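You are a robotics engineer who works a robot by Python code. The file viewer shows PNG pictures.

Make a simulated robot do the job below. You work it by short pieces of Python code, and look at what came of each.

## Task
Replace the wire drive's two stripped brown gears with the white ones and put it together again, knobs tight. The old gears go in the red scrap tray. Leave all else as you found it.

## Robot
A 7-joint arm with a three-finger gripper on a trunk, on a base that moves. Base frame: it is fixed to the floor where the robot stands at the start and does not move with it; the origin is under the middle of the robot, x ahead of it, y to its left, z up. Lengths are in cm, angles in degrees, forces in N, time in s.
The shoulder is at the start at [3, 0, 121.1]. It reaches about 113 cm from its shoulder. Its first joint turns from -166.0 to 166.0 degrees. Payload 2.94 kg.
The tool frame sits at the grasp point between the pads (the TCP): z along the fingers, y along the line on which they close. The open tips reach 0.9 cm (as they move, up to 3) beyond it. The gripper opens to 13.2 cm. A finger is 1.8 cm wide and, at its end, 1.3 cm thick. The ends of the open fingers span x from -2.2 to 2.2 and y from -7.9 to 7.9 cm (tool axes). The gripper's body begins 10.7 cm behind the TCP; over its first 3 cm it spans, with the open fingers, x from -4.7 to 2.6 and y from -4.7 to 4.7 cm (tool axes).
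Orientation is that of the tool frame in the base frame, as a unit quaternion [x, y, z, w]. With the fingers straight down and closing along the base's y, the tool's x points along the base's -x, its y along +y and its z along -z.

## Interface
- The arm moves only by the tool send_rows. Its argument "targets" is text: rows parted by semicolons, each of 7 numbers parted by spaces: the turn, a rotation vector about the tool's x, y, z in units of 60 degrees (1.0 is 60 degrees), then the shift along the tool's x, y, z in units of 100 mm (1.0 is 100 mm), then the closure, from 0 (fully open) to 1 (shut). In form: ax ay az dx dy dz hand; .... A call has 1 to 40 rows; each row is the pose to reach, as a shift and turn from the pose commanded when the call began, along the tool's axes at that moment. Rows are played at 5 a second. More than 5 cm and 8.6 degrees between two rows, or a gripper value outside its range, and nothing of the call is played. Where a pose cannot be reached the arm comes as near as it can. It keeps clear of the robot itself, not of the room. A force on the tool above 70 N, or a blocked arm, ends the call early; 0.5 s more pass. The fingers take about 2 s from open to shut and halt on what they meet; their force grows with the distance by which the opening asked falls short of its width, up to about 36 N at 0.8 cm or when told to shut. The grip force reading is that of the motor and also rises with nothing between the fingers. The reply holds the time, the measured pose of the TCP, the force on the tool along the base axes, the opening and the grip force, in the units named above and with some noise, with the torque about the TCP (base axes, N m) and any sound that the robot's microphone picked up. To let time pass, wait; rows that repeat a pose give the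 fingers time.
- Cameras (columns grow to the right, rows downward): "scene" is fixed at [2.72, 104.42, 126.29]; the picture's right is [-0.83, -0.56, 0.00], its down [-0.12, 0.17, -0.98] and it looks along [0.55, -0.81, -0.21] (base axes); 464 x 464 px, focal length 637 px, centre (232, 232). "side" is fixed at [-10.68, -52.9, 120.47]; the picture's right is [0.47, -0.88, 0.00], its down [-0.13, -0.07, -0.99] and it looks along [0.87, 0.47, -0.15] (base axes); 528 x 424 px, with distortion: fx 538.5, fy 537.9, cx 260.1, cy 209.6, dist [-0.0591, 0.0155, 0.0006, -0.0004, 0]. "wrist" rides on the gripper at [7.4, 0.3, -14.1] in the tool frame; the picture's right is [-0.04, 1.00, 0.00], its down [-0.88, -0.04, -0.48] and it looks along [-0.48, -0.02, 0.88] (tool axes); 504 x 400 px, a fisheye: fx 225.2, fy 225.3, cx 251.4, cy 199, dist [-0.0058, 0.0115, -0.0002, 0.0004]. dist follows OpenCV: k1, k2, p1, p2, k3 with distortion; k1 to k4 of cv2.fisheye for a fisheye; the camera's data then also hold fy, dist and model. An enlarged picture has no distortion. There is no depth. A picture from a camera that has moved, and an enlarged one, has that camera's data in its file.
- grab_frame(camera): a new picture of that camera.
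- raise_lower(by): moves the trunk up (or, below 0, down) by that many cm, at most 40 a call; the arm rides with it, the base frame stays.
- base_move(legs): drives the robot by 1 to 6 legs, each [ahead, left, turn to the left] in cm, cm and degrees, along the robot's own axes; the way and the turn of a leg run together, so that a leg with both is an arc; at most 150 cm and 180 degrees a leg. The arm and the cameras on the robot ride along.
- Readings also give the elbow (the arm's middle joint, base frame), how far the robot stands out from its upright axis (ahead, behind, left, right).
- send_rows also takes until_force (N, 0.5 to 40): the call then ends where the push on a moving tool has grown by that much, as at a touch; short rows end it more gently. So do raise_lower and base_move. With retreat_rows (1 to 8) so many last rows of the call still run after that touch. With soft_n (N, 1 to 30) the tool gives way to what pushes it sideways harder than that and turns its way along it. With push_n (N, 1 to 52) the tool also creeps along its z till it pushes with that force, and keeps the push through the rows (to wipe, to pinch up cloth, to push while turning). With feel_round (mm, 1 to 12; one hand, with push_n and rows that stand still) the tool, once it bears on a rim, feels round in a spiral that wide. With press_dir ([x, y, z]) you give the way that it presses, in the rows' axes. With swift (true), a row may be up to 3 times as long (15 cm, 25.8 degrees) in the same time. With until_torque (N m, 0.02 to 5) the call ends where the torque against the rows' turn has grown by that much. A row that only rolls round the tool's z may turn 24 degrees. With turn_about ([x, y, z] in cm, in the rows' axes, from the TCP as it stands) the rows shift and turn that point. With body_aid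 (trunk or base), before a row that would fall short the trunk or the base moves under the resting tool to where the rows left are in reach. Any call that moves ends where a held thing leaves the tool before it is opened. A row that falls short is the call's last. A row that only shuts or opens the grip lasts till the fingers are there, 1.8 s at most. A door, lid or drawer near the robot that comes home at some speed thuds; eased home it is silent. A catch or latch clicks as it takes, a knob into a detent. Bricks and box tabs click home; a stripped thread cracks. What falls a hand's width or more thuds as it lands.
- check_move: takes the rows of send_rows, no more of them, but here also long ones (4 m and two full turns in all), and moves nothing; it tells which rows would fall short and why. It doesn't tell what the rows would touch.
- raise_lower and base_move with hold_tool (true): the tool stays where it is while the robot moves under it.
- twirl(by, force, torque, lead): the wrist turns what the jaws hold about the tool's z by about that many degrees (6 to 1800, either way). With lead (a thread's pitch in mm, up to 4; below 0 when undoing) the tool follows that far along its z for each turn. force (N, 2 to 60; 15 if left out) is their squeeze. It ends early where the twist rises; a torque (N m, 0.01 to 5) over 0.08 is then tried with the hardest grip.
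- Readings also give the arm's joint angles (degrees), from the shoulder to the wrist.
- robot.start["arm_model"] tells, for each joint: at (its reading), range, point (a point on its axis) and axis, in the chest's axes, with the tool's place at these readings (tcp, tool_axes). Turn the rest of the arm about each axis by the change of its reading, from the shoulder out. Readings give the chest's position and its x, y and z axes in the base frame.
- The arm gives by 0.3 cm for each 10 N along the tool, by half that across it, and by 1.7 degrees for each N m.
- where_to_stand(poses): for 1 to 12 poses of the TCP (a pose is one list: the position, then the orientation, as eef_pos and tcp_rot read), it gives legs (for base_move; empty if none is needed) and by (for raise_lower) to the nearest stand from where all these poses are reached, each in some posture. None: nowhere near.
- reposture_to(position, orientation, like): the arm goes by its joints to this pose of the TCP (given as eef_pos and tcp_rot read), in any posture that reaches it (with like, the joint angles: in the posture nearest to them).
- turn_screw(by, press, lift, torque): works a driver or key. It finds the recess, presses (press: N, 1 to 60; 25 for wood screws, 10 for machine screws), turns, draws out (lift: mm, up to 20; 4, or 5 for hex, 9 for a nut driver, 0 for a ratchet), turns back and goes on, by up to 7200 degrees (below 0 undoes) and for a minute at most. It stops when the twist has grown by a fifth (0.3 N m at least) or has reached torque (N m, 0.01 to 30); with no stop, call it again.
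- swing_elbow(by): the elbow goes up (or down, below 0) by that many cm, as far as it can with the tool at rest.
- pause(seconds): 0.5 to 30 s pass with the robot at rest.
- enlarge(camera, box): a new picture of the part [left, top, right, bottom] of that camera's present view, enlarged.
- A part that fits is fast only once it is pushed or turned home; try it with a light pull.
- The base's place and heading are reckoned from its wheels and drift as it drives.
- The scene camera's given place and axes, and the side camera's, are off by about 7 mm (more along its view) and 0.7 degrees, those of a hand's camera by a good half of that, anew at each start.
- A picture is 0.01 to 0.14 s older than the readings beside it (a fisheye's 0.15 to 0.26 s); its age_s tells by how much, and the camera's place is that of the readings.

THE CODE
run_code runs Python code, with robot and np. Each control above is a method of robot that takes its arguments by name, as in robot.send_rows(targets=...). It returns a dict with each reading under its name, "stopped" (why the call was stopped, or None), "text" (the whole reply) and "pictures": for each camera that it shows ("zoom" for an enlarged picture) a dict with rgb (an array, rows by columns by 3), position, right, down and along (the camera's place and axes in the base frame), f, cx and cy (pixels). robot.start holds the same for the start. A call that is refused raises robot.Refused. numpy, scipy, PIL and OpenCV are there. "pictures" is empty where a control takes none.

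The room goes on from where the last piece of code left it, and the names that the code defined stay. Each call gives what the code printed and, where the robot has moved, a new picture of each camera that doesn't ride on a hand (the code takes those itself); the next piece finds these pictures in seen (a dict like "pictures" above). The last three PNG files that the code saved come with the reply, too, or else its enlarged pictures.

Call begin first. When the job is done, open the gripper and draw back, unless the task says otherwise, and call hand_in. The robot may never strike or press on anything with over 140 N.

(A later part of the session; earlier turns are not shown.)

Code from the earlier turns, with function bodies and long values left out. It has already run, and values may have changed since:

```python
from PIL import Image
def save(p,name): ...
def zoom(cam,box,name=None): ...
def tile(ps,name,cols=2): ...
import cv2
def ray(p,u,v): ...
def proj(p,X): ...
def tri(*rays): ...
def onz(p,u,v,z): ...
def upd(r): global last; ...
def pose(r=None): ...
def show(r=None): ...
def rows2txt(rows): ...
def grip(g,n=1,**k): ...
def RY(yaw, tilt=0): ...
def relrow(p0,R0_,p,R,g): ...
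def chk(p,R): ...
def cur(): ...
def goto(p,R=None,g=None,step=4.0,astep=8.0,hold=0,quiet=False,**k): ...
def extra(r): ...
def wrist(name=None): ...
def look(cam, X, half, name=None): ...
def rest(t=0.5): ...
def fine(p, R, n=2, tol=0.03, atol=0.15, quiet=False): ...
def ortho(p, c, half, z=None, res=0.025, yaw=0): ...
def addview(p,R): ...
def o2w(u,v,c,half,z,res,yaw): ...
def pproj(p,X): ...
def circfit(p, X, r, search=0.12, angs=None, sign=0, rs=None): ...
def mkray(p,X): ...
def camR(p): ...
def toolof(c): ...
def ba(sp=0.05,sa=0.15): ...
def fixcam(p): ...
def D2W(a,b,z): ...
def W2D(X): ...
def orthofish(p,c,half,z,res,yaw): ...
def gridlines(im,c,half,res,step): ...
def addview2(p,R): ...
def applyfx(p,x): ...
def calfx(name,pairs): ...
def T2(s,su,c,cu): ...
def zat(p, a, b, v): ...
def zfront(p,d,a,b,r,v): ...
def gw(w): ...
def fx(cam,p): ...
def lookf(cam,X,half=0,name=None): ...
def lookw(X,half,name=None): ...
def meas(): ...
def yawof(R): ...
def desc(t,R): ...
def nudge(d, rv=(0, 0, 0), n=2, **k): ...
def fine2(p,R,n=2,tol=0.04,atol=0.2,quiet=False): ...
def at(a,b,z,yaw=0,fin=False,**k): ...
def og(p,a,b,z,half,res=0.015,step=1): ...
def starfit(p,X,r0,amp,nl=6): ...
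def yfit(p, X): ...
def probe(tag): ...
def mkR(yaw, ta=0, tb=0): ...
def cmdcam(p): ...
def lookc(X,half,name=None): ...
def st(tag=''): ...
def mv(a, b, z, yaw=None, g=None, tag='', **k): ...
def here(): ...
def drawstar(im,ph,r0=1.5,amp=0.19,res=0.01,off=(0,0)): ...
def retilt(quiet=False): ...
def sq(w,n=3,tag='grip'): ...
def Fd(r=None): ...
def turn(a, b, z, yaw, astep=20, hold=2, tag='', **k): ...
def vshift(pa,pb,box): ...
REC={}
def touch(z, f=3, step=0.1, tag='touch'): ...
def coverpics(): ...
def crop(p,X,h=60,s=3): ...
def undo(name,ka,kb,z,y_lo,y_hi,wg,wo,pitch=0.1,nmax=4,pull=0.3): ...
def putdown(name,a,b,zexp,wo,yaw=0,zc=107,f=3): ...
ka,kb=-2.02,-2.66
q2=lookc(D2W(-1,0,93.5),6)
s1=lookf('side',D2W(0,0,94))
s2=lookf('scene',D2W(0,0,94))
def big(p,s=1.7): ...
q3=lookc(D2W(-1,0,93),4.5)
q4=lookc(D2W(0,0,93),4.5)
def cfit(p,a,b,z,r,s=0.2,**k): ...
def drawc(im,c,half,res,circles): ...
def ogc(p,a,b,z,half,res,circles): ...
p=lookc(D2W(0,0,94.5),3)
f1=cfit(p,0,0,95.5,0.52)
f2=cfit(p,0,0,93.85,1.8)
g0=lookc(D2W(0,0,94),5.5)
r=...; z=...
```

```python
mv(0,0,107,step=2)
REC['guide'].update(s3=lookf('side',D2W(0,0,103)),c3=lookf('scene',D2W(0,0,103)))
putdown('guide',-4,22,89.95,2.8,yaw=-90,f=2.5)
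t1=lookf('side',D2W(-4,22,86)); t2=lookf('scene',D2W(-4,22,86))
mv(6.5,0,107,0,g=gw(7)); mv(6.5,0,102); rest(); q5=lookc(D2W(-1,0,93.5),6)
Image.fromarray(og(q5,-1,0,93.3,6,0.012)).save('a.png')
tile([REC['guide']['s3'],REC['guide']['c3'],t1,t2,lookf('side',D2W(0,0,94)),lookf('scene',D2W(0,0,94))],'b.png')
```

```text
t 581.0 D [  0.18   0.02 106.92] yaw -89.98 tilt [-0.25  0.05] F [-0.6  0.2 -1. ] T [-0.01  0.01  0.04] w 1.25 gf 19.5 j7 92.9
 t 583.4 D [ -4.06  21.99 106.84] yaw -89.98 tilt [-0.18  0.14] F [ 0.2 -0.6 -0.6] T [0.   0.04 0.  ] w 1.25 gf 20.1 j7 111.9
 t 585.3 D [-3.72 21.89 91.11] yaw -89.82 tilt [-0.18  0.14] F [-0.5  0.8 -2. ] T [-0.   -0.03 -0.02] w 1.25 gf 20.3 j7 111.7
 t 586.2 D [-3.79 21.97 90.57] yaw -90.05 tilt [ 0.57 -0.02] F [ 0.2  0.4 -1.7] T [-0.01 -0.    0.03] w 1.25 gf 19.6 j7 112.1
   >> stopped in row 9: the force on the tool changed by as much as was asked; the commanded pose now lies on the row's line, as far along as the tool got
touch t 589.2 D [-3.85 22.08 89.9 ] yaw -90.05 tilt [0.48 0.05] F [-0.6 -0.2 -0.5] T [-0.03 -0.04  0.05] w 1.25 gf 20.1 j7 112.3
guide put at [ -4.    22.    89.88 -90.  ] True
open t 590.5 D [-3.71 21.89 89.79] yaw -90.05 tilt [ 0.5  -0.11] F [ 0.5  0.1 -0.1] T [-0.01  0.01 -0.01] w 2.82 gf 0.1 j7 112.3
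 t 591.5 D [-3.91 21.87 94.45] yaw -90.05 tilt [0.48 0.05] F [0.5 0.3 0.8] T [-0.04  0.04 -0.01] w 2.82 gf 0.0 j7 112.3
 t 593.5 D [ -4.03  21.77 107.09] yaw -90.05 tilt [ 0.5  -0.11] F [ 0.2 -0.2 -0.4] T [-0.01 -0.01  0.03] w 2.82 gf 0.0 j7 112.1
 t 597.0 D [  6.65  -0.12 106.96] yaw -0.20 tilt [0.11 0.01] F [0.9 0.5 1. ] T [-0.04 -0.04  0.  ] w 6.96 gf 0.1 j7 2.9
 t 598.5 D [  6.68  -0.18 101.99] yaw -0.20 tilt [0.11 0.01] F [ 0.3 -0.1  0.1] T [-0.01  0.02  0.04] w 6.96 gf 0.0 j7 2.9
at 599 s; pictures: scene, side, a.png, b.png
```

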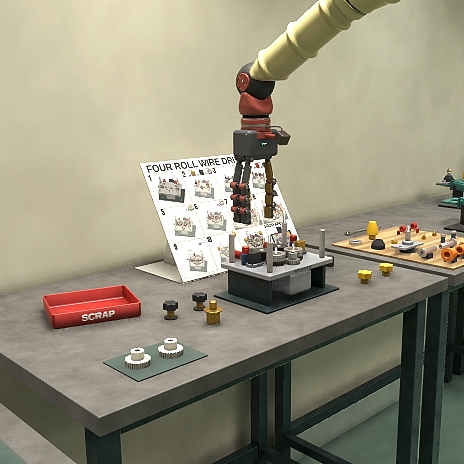

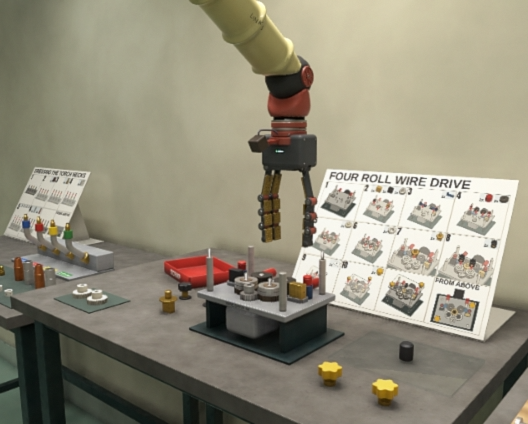

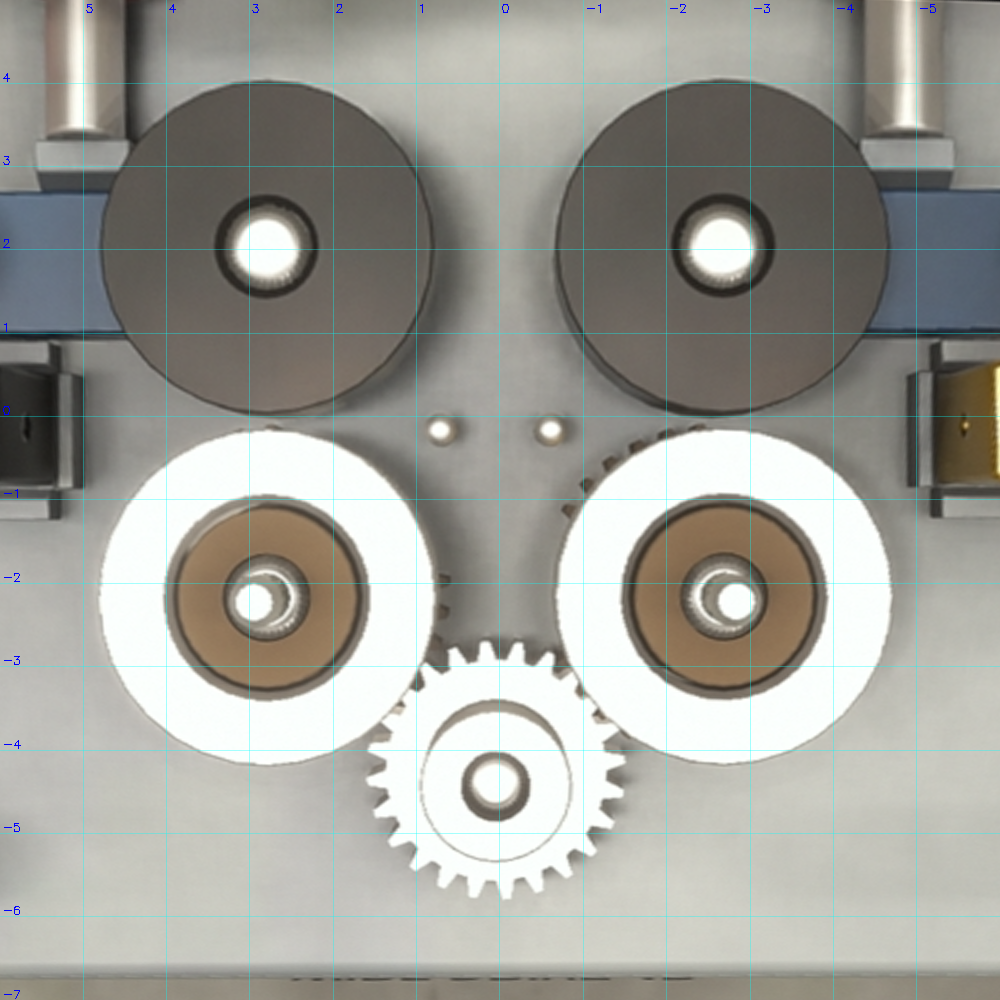

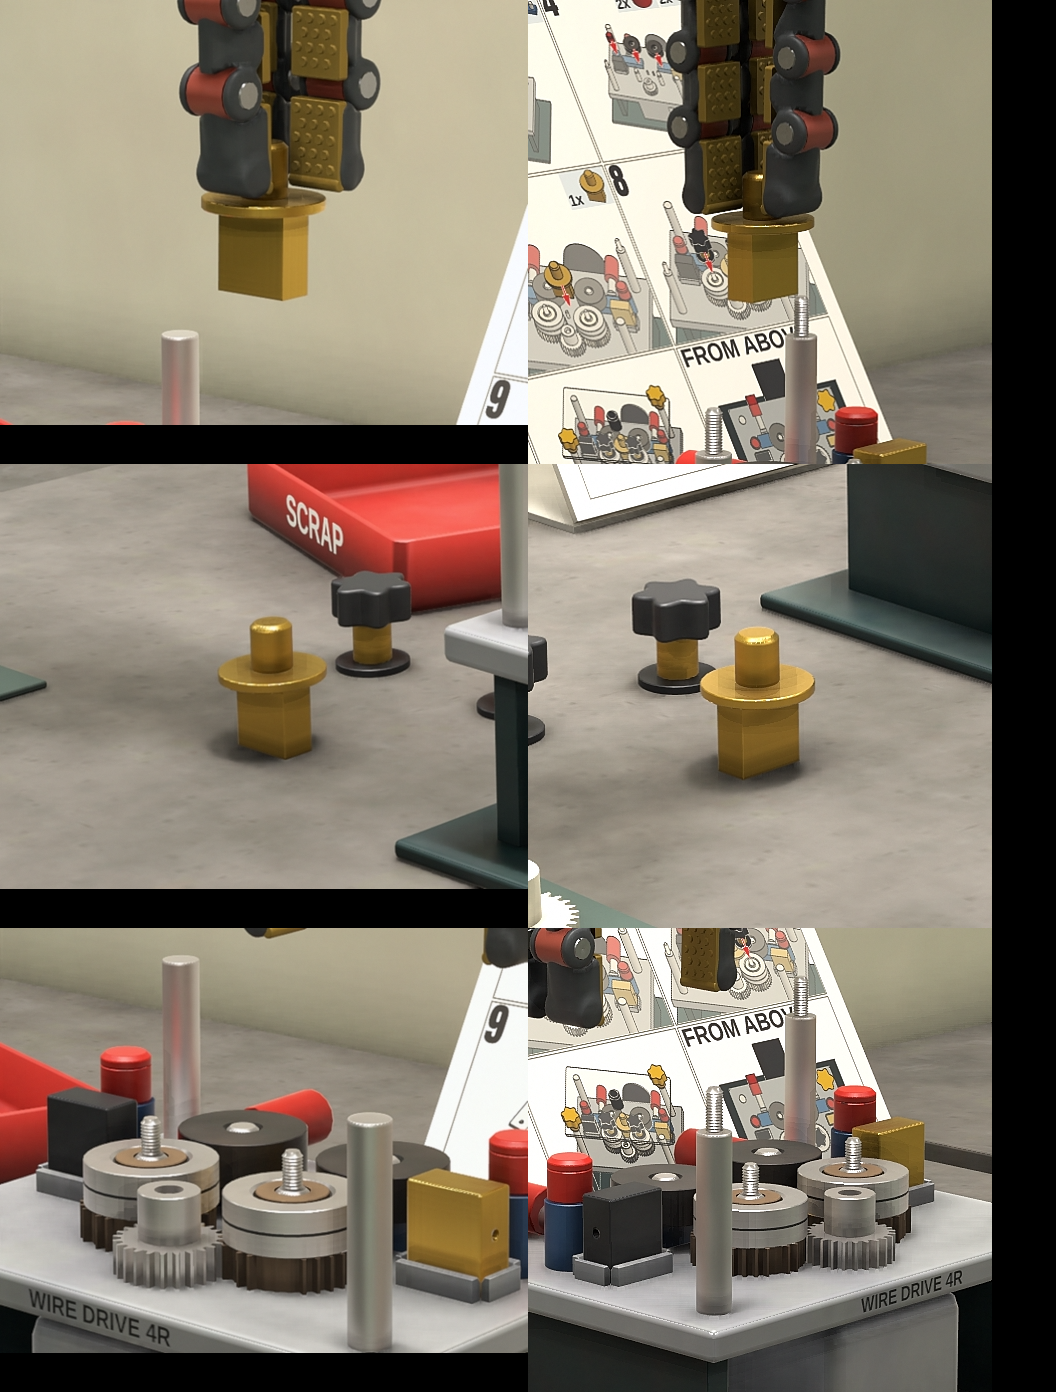

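```python
for n,(a,b,z,r) in dict(ringL=(-2.1,2.73,93.27,2.0),ringR=(-2.1,-2.73,93.27,2.0),rollL=(2.1,2.73,93.3,2.0),rollR=(2.1,-2.73,93.3,2.0)).items(): print(n,cfit(q5,a,b,z,r))
ka,kb=-2.1,2.73
mv(ka,kb,103,37.6,g=gw(4.7)); mv(ka,kb,100); retilt(); mv(ka,kb,98.3,37.6); rest()
p=lookc(D2W(ka+0.5,kb-0.5,93.3),4.5); print(desc(*p['tool'])); f1=cfit(p,ka,kb,93.27,2.0); f2=cfit(p,ka,kb,94.5,0.21); print(f1,f2)
tile([ogc(p,ka,kb,93.27,4.5,0.014,[(*f1[0][:2],f1[1])]),lookf('side',D2W(ka,kb,94)),lookf('scene',D2W(ka,kb,94))],'a.png',3)
```

```text
ringL (array([-2.17,  2.8 , 93.27]), np.float64(2.002), np.float64(1.0))
ringR (array([-2.16, -2.69, 93.27]), np.float64(2.003), np.float64(1.0))
rollL (array([ 2.05,  2.82, 93.3 ]), np.float64(1.985), np.float64(1.0))
rollR (array([ 2.03, -2.67, 93.3 ]), np.float64(2.014), np.float64(0.97))
 t 600.5 D [ -1.92   2.76 102.94] yaw 37.85 tilt [0.42 0.19] F [0.6 0.3 1.7] T [-0.02 -0.01 -0.02] w 4.67 gf 0.1 j7 -32.4
 t 601.2 D [-2.    2.61 99.88] yaw 37.61 tilt [0.11 0.3 ] F [ 0.2 -1.4 -0.6] T [-0.04  0.03 -0.01] w 4.67 gf 0.1 j7 -32.4
meas D [ -2.11   2.6  100.  ] yaw 37.61 tilt [0.13 0.18]
 t 602.0 D [-2.02  2.56 98.21] yaw 37.63 tilt [ 0.41 -0.06] F [-0.   1.1  0.2] T [-0.01 -0.01  0.02] w 4.67 gf 0.1 j7 -31.8
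D [-2.15  2.62 98.09] yaw 37.54 tilt [ 0.24 -0.24]
(array([-1.95,  2.9 , 93.27]), np.float64(2.018), np.float64(0.99)) (array([-2.03,  2.71, 94.5 ]), np.float64(0.207), np.float64(0.96))
at 603 s; pictures: scene, side, a.png
```

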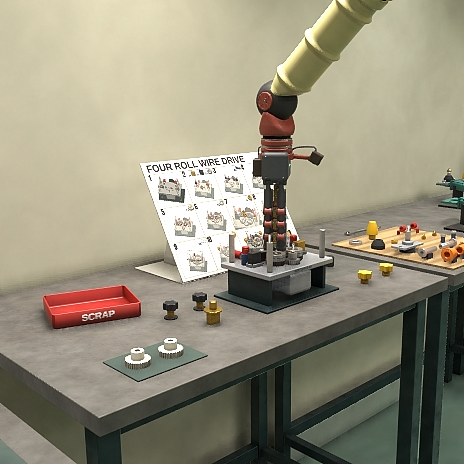

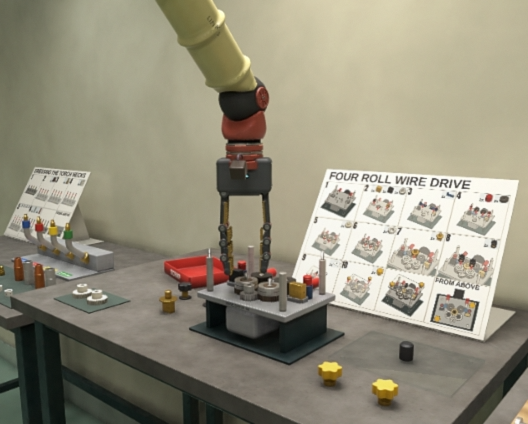

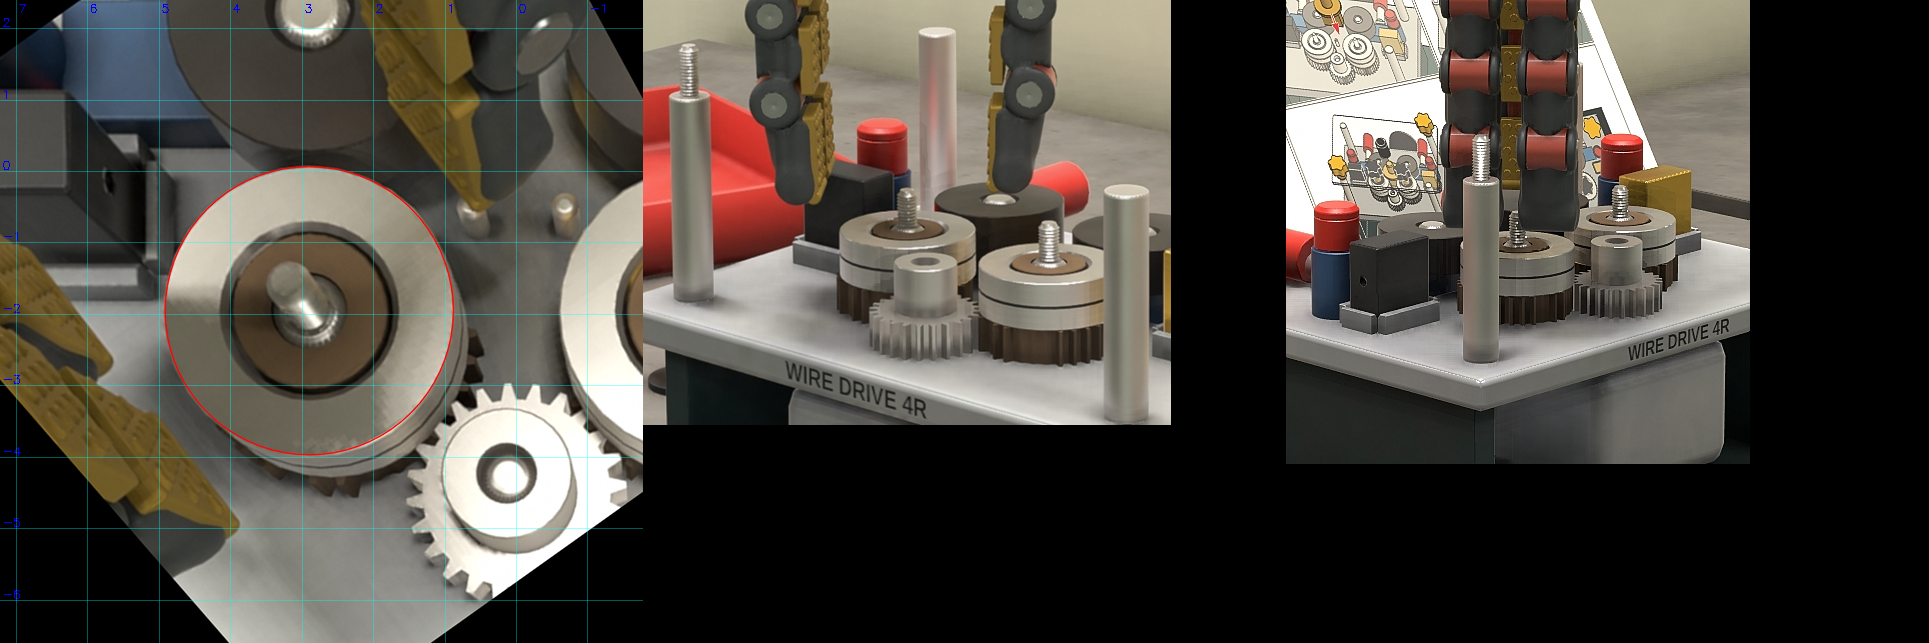

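```python
ka,kb=-2.02,2.84
r=mv(ka,kb,97.0,37.6,step=0.4,until_force=4); assert not r['stopped']
rest(); p=lookc(D2W(ka,kb,93.3),3.5); print(desc(*p['tool']),cfit(p,ka,kb,93.27,2.0))
r=mv(ka,kb,95.75,37.6,step=0.2,until_force=4); assert not r['stopped']
rest(); p=lookc(D2W(ka,kb,93.3),4.5); print(desc(*p['tool']),cfit(p,ka,kb,93.27,2.0))
tile([p,lookf('side',D2W(ka,kb,94)),lookf('scene',D2W(ka,kb,94))],'a.png',3)
```

```text
t 604.3 D [-2.01  2.83 97.01] yaw 37.63 tilt [ 0.41 -0.06] F [-0.2 -0.5  0. ] T [-0.02  0.01  0.02] w 4.67 gf 0.1 j7 -31.7
D [-1.97  2.78 96.94] yaw 37.56 tilt [ 0.39 -0.24] (array([-1.97,  2.83, 93.27]), np.float64(2.006), np.float64(1.0))
 t 606.6 D [-1.9   2.85 95.77] yaw 37.63 tilt [ 0.3  -0.11] F [-0.2  0.1  0. ] T [ 0.    0.   -0.02] w 4.67 gf 0.1 j7 -31.6
D [-2.05  2.9  95.74] yaw 37.66 tilt [ 0.28 -0.18] (array([-1.95,  2.78, 93.27]), np.float64(2.009), np.float64(1.0))
at 607 s; pictures: scene, side, a.png
```

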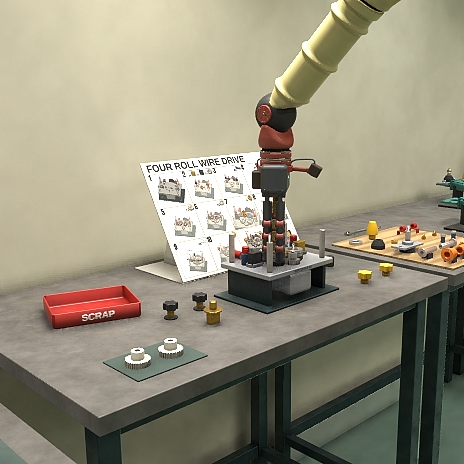

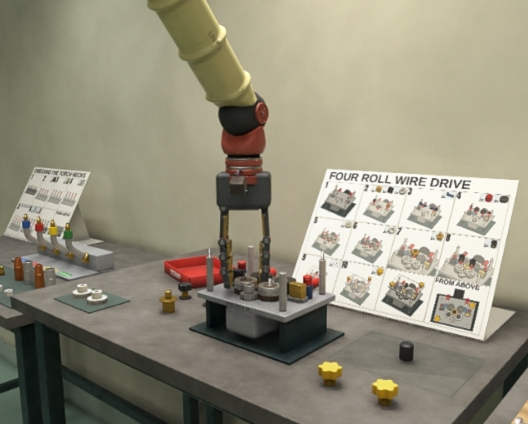

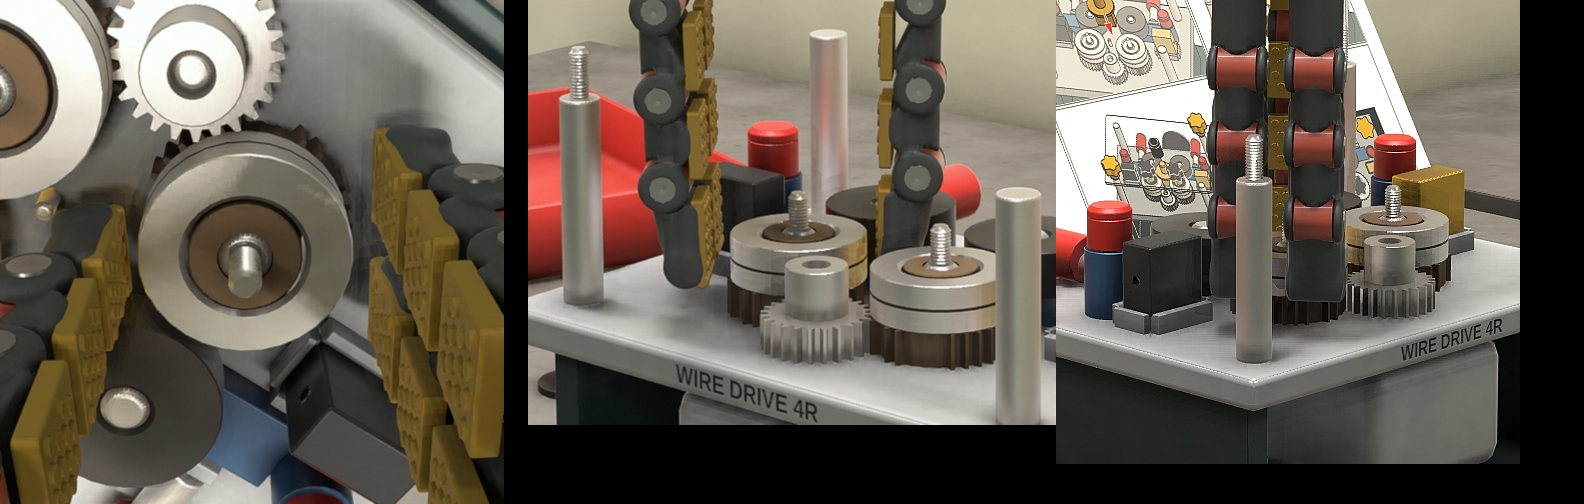

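```python
ka,kb=-1.98,2.8
r=mv(ka,kb,95.65,37.6,step=0.1,until_force=4); assert not r['stopped']
sq(3.4)
p=lookc(D2W(ka,kb,93.3),4.5); print(desc(*p['tool']),cfit(p,ka,kb,93.27,2.0)); REC['ringL']=dict(take=here(),img=p)
def liftout(zs,f=8):
    a,b,z0,y=here()
    for z in zs:
        r=mv(a,b,z,step=0.2,until_force=f,hold=2)
        if r['stopped']: return False
    return True
liftout((95.9,96.4,97.2,98.4))
p2=lookc(D2W(ka,kb,96),4.5); print(cfit(p2,ka,kb,93.27+here()[2]-95.65,2.0))
tile([p,p2,lookf('side',D2W(ka,kb,94)),lookf('scene',D2W(ka,kb,94))],'a.png',2)
```

```text
t 608.0 D [-1.92  2.79 95.65] yaw 37.63 tilt [ 0.41 -0.06] F [-0.1 -0.1  0.3] T [-0.04  0.02 -0.04] w 4.67 gf 0.1 j7 -31.7
grip t 609.7 D [-1.88  2.81 95.69] yaw 37.63 tilt [ 0.25 -0.26] F [ 0.8 -0.6  2. ] T [-0.03 -0.04  0.  ] w 3.95 gf 19.7 j7 -31.5
D [-1.96  2.79 95.67] yaw 37.64 tilt [ 0.3 -0.3] (array([-1.97,  2.8 , 93.27]), np.float64(2.007), np.float64(0.94))
 t 610.7 D [-1.8   2.71 95.84] yaw 37.61 tilt [ 0.25 -0.26] F [-0.  -0.  -0.5] T [ 0.02 -0.03  0.01] w 3.95 gf 20.1 j7 -31.6
 t 611.9 D [-1.89  2.67 96.33] yaw 37.61 tilt [ 0.25 -0.26] F [-0.1  0.  -0.7] T [-0.01 -0.    0.01] w 3.95 gf 20.2 j7 -31.6
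 t 613.3 D [-1.77  2.8  97.1 ] yaw 37.61 tilt [ 0.25 -0.26] F [ 0.   0.  -1.2] T [-0.01 -0.03  0.02] w 3.95 gf 20.1 j7 -31.6
 t 615.1 D [-1.83  2.69 98.39] yaw 37.61 tilt [ 0.25 -0.26] F [-0.1 -0.3 -1. ] T [-0.01  0.01  0.  ] w 3.95 gf 20.1 j7 -31.7
(array([-1.97,  2.8 , 96.02]), np.float64(2.01), np.float64(1.0))
at 615 s; pictures: scene, side, a.png
```

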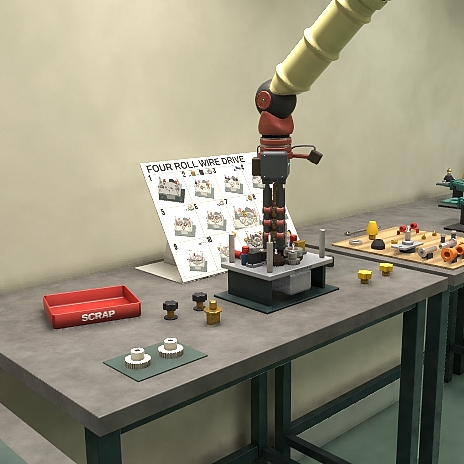

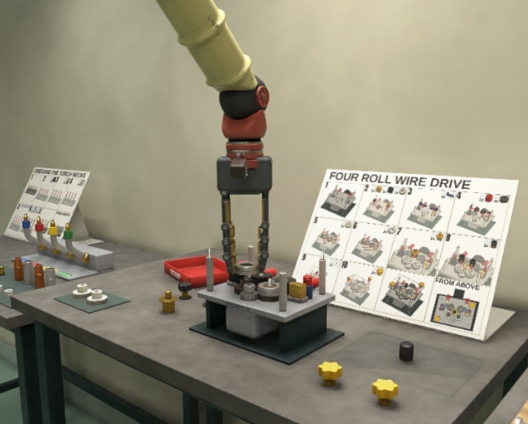

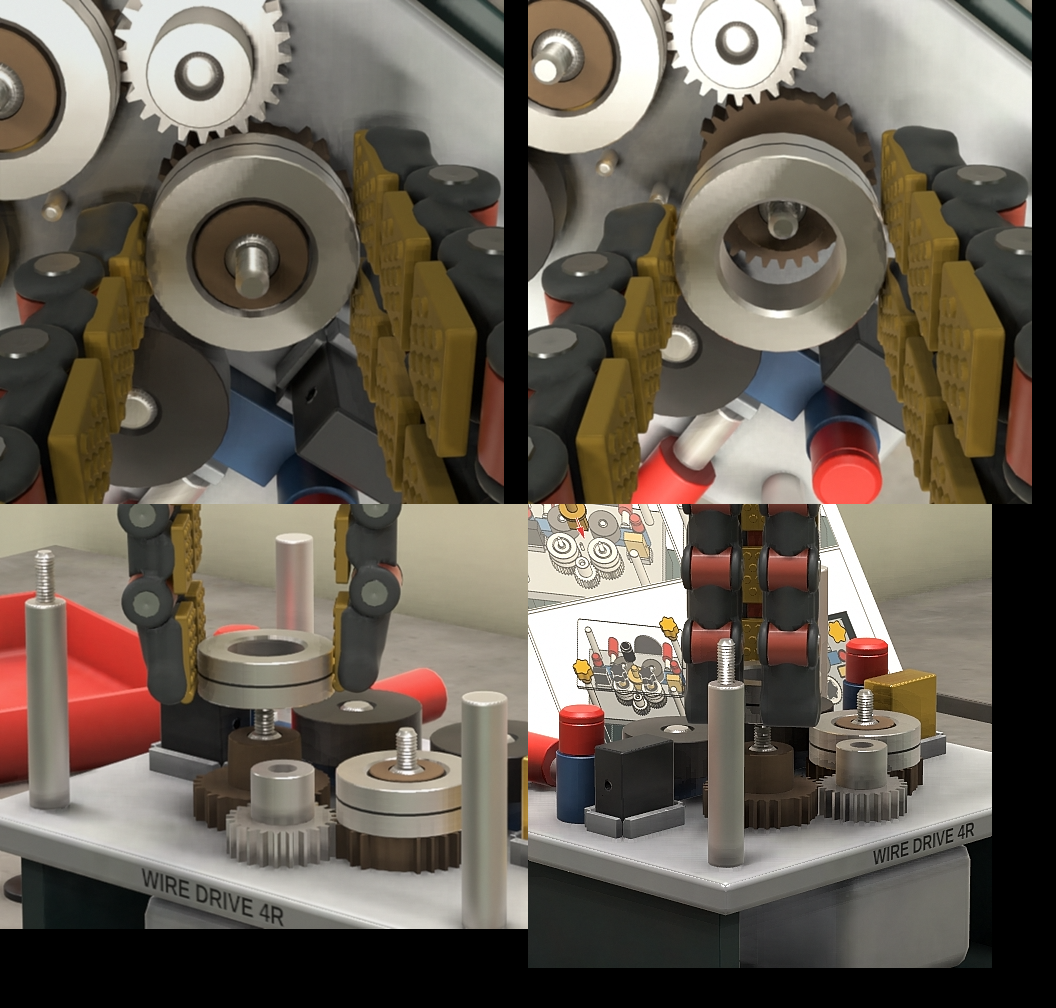

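```python
mv(ka,kb,105,step=2)
putdown('ringL',-11,26.5,87.2,4.9,yaw=0,zc=105)
ka,kb=-2.0,-2.65
mv(ka,kb,105,70,g=gw(4.7)); mv(ka,kb,103,142.4); mv(ka,kb,100); retilt(); mv(ka,kb,98.3,142.4); mv(ka,kb,97.3,step=0.3,until_force=4); rest()
p=lookc(D2W(ka+0.5,kb+0.5,93.3),4.5); print(desc(*p['tool'])); f1=cfit(p,ka,kb,93.27,2.0); print(f1)
tile([ogc(p,ka,kb,93.27,4.5,0.014,[(*f1[0][:2],f1[1])]),lookf('side',D2W(ka,kb,94)),lookf('scene',D2W(ka,kb,94))],'a.png',3)
```

```text
t 616.4 D [ -1.96   2.68 105.01] yaw 37.61 tilt [ 0.25 -0.26] F [-0.2 -0.6 -1.3] T [0.02 0.   0.  ] w 3.95 gf 20.1 j7 -31.6
 t 618.3 D [-10.88  26.46 104.84] yaw -0.09 tilt [0.11 0.01] F [-0.3  0.  -1.2] T [ 0.02  0.01 -0.03] w 3.95 gf 19.7 j7 28.2
 t 619.8 D [-10.84  26.51  88.29] yaw 0.03 tilt [0.23 0.02] F [-0.3 -0.5 -1. ] T [0.   0.03 0.01] w 3.95 gf 20.1 j7 28.2
 t 620.5 D [-10.92  26.52  87.68] yaw 0.03 tilt [0.23 0.02] F [ 0.4 -0.1 -1.2] T [ 0.01 -0.03 -0.03] w 3.95 gf 19.7 j7 28.3
   >> stopped in row 10: the force on the tool changed by as much as was asked; the commanded pose now lies on the row's line, as far along as the tool got
touch t 623.5 D [-10.96  26.54  87.15] yaw 0.03 tilt [ 0.13 -0.1 ] F [-0.   0.1  0.2] T [-0.01  0.02  0.02] w 3.95 gf 20.2 j7 28.4
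ringL put at [-11.    26.5   87.11   0.  ] True
open t 624.9 D [-10.87  26.51  87.06] yaw 0.03 tilt [ 0.14 -0.22] F [0.3 0.  0.1] T [ 0.   -0.01 -0.01] w 4.87 gf 0.0 j7 28.5
 t 625.9 D [-10.93  26.41  91.68] yaw 0.03 tilt [ 0.24 -0.09] F [-0.5 -0.1  0.3] T [-0.01 -0.01  0.02] w 4.87 gf 0.0 j7 28.4
 t 627.8 D [-11.19  26.27 104.97] yaw 0.03 tilt [ 0.14 -0.22] F [ 0.2 -0.5 -0.1] T [0.02 0.   0.  ] w 4.87 gf 0.1 j7 28.3
 t 630.7 D [ -1.86  -2.74 105.11] yaw 69.84 tilt [ 0.08 -0.09] F [-0.6  0.3 -0.1] T [-0.01  0.02 -0.01] w 4.66 gf 0.1 j7 -68.9
 t 633.2 D [ -1.84  -2.63 103.07] yaw 142.40 tilt [ 0.09 -0.14] F [0.1 0.1 0.7] T [-0.03  0.01  0.  ] w 4.66 gf 0.1 j7 -141.3
 t 633.9 D [ -1.89  -2.79 100.08] yaw 142.30 tilt [ 0.09 -0.14] F [0.3 1.  0. ] T [-0.03  0.01 -0.04] w 4.66 gf 0.0 j7 -141.4
meas D [ -2.1   -2.79 100.13] yaw 142.31 tilt [ 0.12 -0.11]
 t 634.6 D [-1.91 -2.71 98.45] yaw 142.30 tilt [ 0.09 -0.14] F [-0.3  0.3  0.1] T [-0.02 -0.01  0.02] w 4.66 gf 0.0 j7 -141.3
 t 635.7 D [-1.81 -2.59 97.42] yaw 142.30 tilt [-0.05 -0.22] F [ 0.9 -0.5  0. ] T [-0.    0.01  0.01] w 4.66 gf 0.0 j7 -141.3
D [-2.03 -2.74 97.47] yaw 142.31 tilt [-0.1  -0.04]
(array([-2.09, -2.61, 93.27]), np.float64(1.984), np.float64(1.0))
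at 636 s; pictures: scene, side, a.png
```

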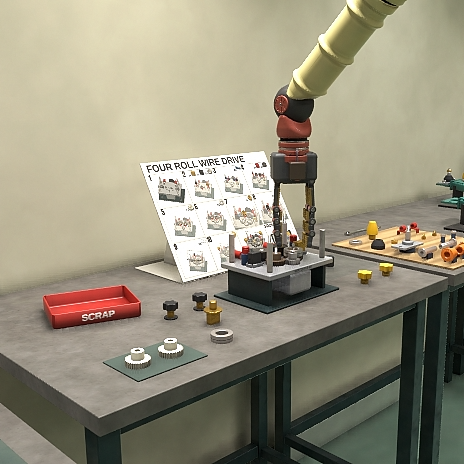

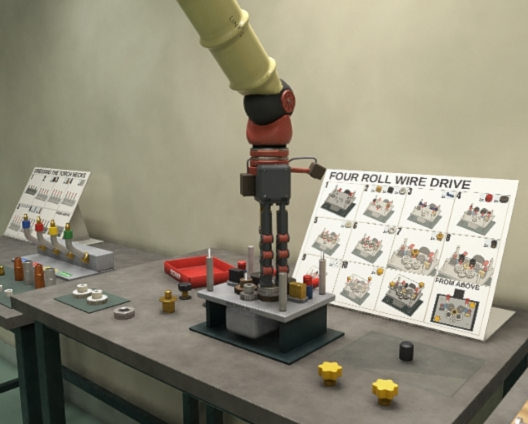

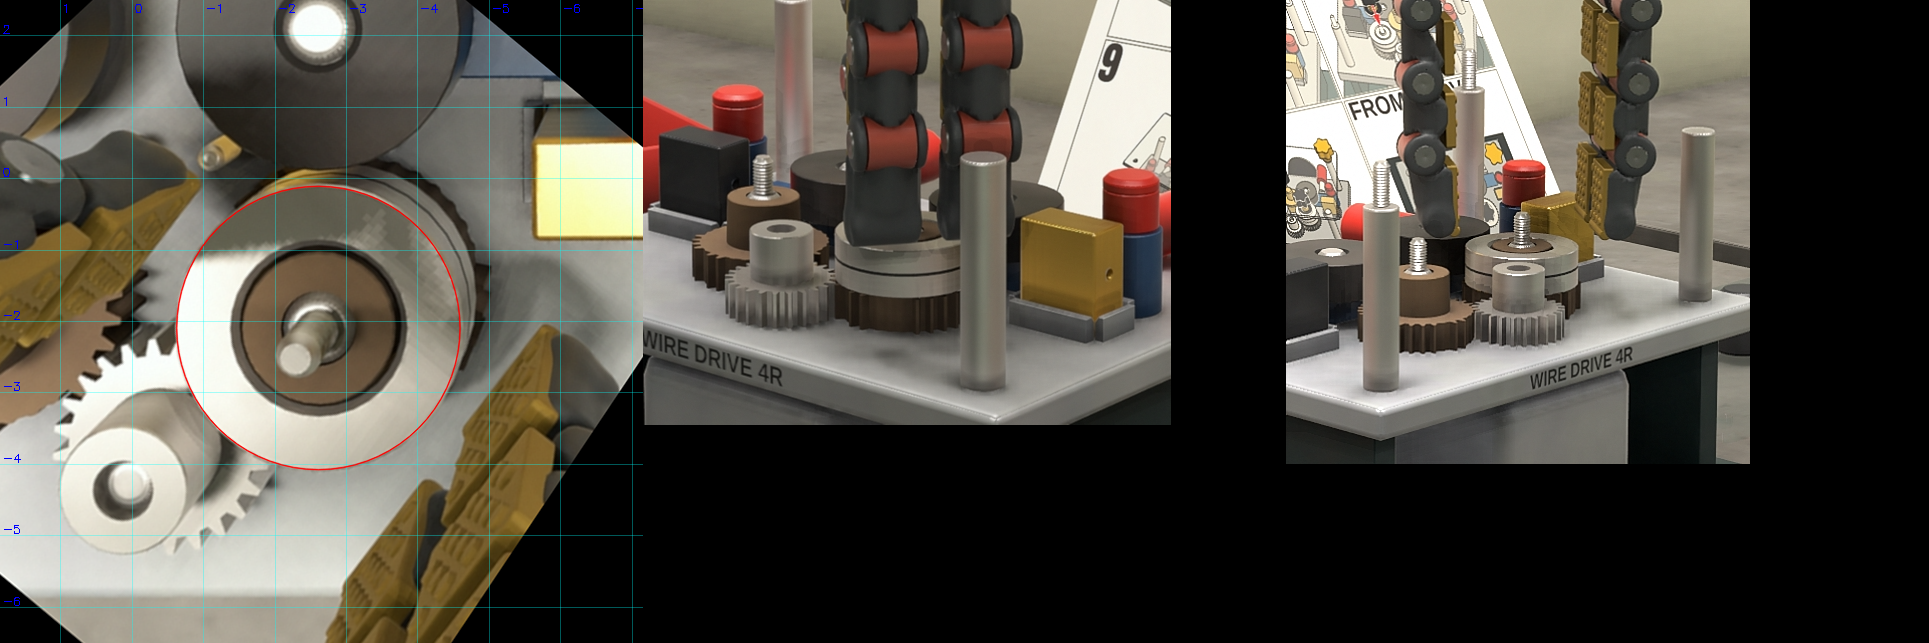

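```python
def c3d(p,a,b,z,r,s=0.25,**k):
    # centre of a level circle of known radius, in the command frame (depth from its apparent size)
    X,rr,sh=cfit(p,a,b,z,r,s,**k); o=W2D(p['position']); return o+(X-o)*r/rr,sh
print(c3d(p,ka,kb,93.27,2.005))
ka,kb=-2.12,-2.6
r=mv(ka,kb,95.6,step=0.2,until_force=4); assert not r['stopped']
rest(); p=lookc(D2W(ka,kb,93.3),3.5); X,sh=c3d(p,ka,kb,93.27,2.005); print(desc(*p['tool']),X,sh)
if np.hypot(X[0]-ka,X[1]-kb)>0.05 and sh>0.8:
    ka,kb=ka+0.7*(X[0]-ka),kb+0.7*(X[1]-kb); mv(ka,kb,95.6,until_force=4)
sq(3.4)
p=lookc(D2W(ka,kb,93.3),4.5); print(desc(*p['tool']),c3d(p,ka,kb,93.27,2.005)); REC['ringR']=dict(take=here(),img=p)
liftout((95.9,96.4,97.2,98.4))
p2=lookc(D2W(ka,kb,96),4.5); print(c3d(p2,ka,kb,93.27+here()[2]-95.6,2.005))
tile([p,p2,lookf('side',D2W(ka,kb,94)),lookf('scene',D2W(ka,kb,94))],'a.png',2)
```

```text
(array([-2.16, -2.56, 93.07]), np.float64(1.0))
 t 638.4 D [-1.99 -2.63 95.7 ] yaw 142.30 tilt [-0.05 -0.22] F [-0.7  0.7  0.2] T [ 0.01  0.   -0.01] w 4.66 gf 0.0 j7 -141.2
D [-1.95 -2.65 95.65] yaw 142.18 tilt [-0.03 -0.14] [-2.21 -2.59 93.15] 1.0
 t 639.2 D [-2.   -2.63 95.72] yaw 142.30 tilt [-0.05 -0.22] F [ 0.7 -0.   0.5] T [ 0.01 -0.01 -0.02] w 4.66 gf 0.1 j7 -141.2
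grip t 641.2 D [-2.03 -2.61 95.75] yaw 142.30 tilt [-0.05 -0.22] F [ 0.6 -0.3  2.5] T [0.01 0.02 0.02] w 3.91 gf 21.0 j7 -141.2
D [-1.98 -2.63 95.68] yaw 142.18 tilt [-0.07 -0.15] (array([-2.16, -2.63, 93.29]), np.float64(1.0))
 t 642.2 D [-2.   -2.64 95.83] yaw 142.30 tilt [-0.19 -0.31] F [ 0.  -0.1 -0.5] T [-0.01  0.01 -0.02] w 3.91 gf 19.9 j7 -141.2
 t 643.4 D [-1.9  -2.74 96.47] yaw 142.30 tilt [-0.19 -0.31] F [ 0.1  0.1 -0.6] T [0.02 0.   0.05] w 3.91 gf 20.8 j7 -141.2
 t 644.9 D [-1.97 -2.69 97.18] yaw 142.30 tilt [-0.19 -0.31] F [-0.4 -0.  -0.7] T [-0.    0.02 -0.01] w 3.91 gf 21.1 j7 -141.2
 t 646.6 D [-1.87 -2.42 98.52] yaw 142.30 tilt [-0.19 -0.31] F [-0.1  0.1 -1. ] T [ 0.01 -0.01 -0.03] w 3.91 gf 21.3 j7 -141.1
(array([-2.23, -2.59, 95.98]), np.float64(1.0))
at 647 s; pictures: scene, side, a.png
```

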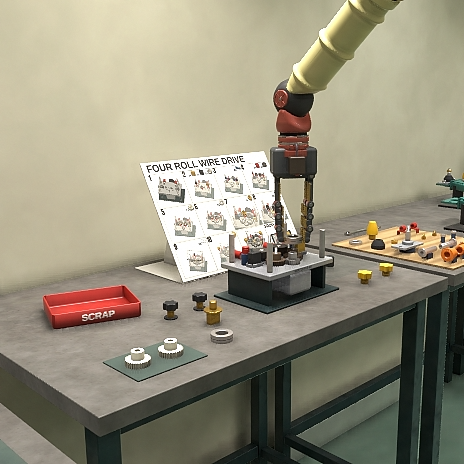

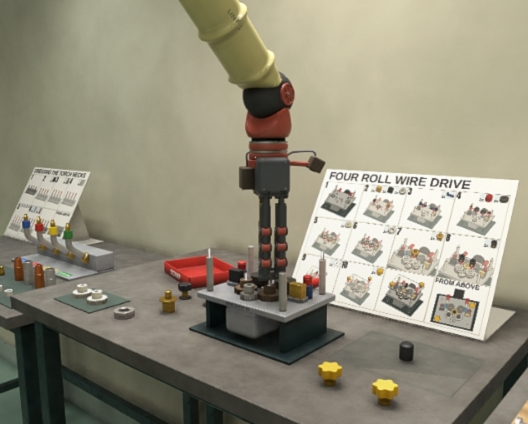

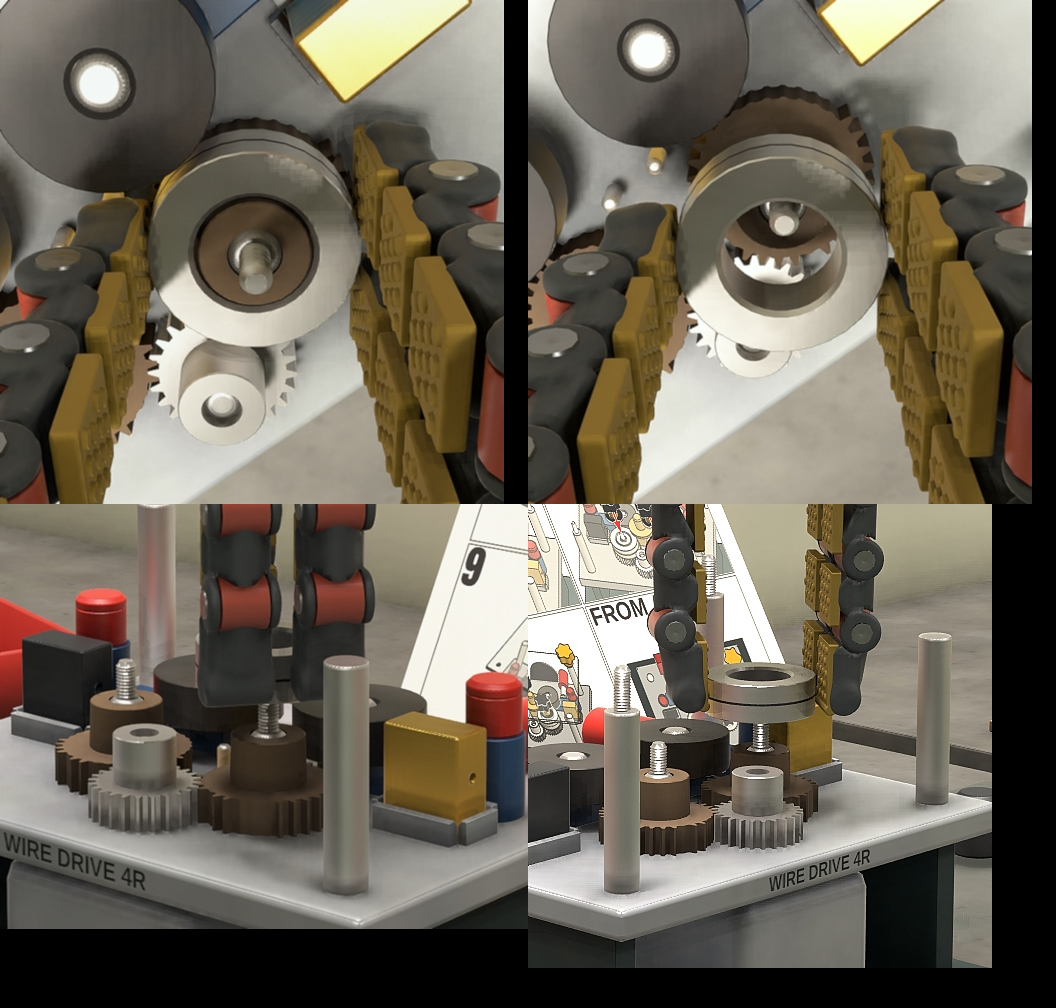

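```python
mv(ka,kb,106,step=2); turn(ka,kb,106,0)
putdown('ringR',-11,18,87.2,4.9,yaw=0,zc=105)
mv(5,0,105,0,g=gw(7)); mv(5,0,102); rest(); q6=lookc(D2W(-1.5,0,92.2),6)
Image.fromarray(og(q6,-1.5,0,92.16,5.5,0.011)).save('a.png')
s1=lookf('side',D2W(0,0,94)); s2=lookf('scene',D2W(0,0,94)); REC['open3']=dict(q=q6,s1=s1,s2=s2)
mv(5,0,106); mv(-3.3,41,106); mv(-3.3,41,95); rest(); q7=lookc(D2W(-10.8,41,85),6.5)
Image.fromarray(og(q7,-10.8,41,84.9,6,0.012)).save('b.png')
mv(-3.3,41,108); mv(8,36,108,tag='tray'); rest(); q8=lookc(D2W(17,36,85),13)
Image.fromarray(og(q8,17,36,86.6,13,0.03,2)).save('c.png')
```

```text
t 647.8 D [ -2.08  -2.63 106.04] yaw 142.30 tilt [-0.16 -0.2 ] F [-0.4 -0.2 -2.2] T [-0.02 -0.04  0.01] w 3.91 gf 21.1 j7 -141.2
 t 650.1 D [ -1.98  -2.63 106.  ] yaw 0.27 tilt [-0.46 -0.05] F [ 0.3  0.3 -1.1] T [-0.02  0.03  0.  ] w 3.91 gf 20.9 j7 0.7
 t 651.8 D [-10.86  18.05 104.94] yaw 0.27 tilt [-0.22 -0.14] F [-0.1 -0.5 -1.5] T [ 0.03 -0.03 -0.03] w 3.91 gf 20.3 j7 20.8
 t 653.9 D [-10.67  17.97  88.57] yaw 0.27 tilt [-0.2  -0.25] F [-0.4  0.3 -0.6] T [0.01 0.02 0.04] w 3.91 gf 21.0 j7 20.8
 t 654.7 D [-10.83  18.01  88.05] yaw 0.27 tilt [0.22 0.14] F [-1.1  0.6 -1.2] T [ 0.01 -0.01 -0.04] w 3.91 gf 20.8 j7 20.5
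   >> stopped in row 11: the force on the tool changed by as much as was asked; the commanded pose now lies on the row's line, as far along as the tool got
touch t 657.9 D [-10.9   17.95  87.19] yaw 0.27 tilt [0.09 0.24] F [-0.3  0.2 -0.5] T [ 0.02 -0.02 -0.03] w 3.91 gf 21.1 j7 20.5
ringR put at [-11.    18.    87.16   0.  ] True
open t 660.2 D [-10.99  18.02  87.47] yaw 0.27 tilt [0.09 0.24] F [-0.3 -0.1  0. ] T [-0.03 -0.02  0.  ] w 4.83 gf 0.1 j7 20.6
 t 661.3 D [-10.83  17.97  91.79] yaw 0.27 tilt [0.09 0.24] F [-0.   0.5  0.5] T [-0.    0.02  0.02] w 4.83 gf 0.1 j7 20.6
 t 662.6 D [-10.92  18.   105.01] yaw 0.27 tilt [0.22 0.14] F [0.2 0.4 0.2] T [-0.    0.01 -0.01] w 4.83 gf 0.1 j7 20.6
 t 665.1 D [  5.29  -0.16 105.11] yaw 0.27 tilt [-0.01  0.11] F [-0.3  0.5  0. ] T [0.03 0.03 0.02] w 6.96 gf 0.0 j7 2.5
 t 665.9 D [  5.16  -0.07 101.97] yaw 0.27 tilt [0.1  0.13] F [ 0.5  0.2 -0.4] T [ 0.   -0.01 -0.02] w 6.96 gf 0.0 j7 2.5
 t 667.7 D [  5.03  -0.02 106.14] yaw 0.27 tilt [0.1  0.13] F [0.2 0.6 0.8] T [0.01 0.01 0.  ] w 6.96 gf 0.0 j7 2.5
 t 671.0 D [ -3.25  41.   106.11] yaw 0.27 tilt [0. 0.] F [0.5 0.3 1.1] T [ 0.01 -0.03 -0.01] w 6.96 gf 0.2 j7 34.6
 t 672.2 D [-3.19 40.98 95.2 ] yaw 0.27 tilt [0. 0.] F [-0.5  0.3 -0.5] T [-0.02 -0.04  0.01] w 6.96 gf 0.1 j7 34.5
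 t 674.6 D [ -3.2   40.77 108.35] yaw 0.27 tilt [0. 0.] F [ 0.4 -0.1  0.1] T [0. 0. 0.] w 6.96 gf 0.1 j7 34.5
tray t 676.1 D [  8.05  35.99 108.4 ] yaw 0.27 tilt [0. 0.] F [0.4 0.1 0.4] T [-0.03 -0.03  0.01] w 6.96 gf 0.1 j7 27.4
at 677 s; pictures: scene, side, a.png, b.png, c.png
```

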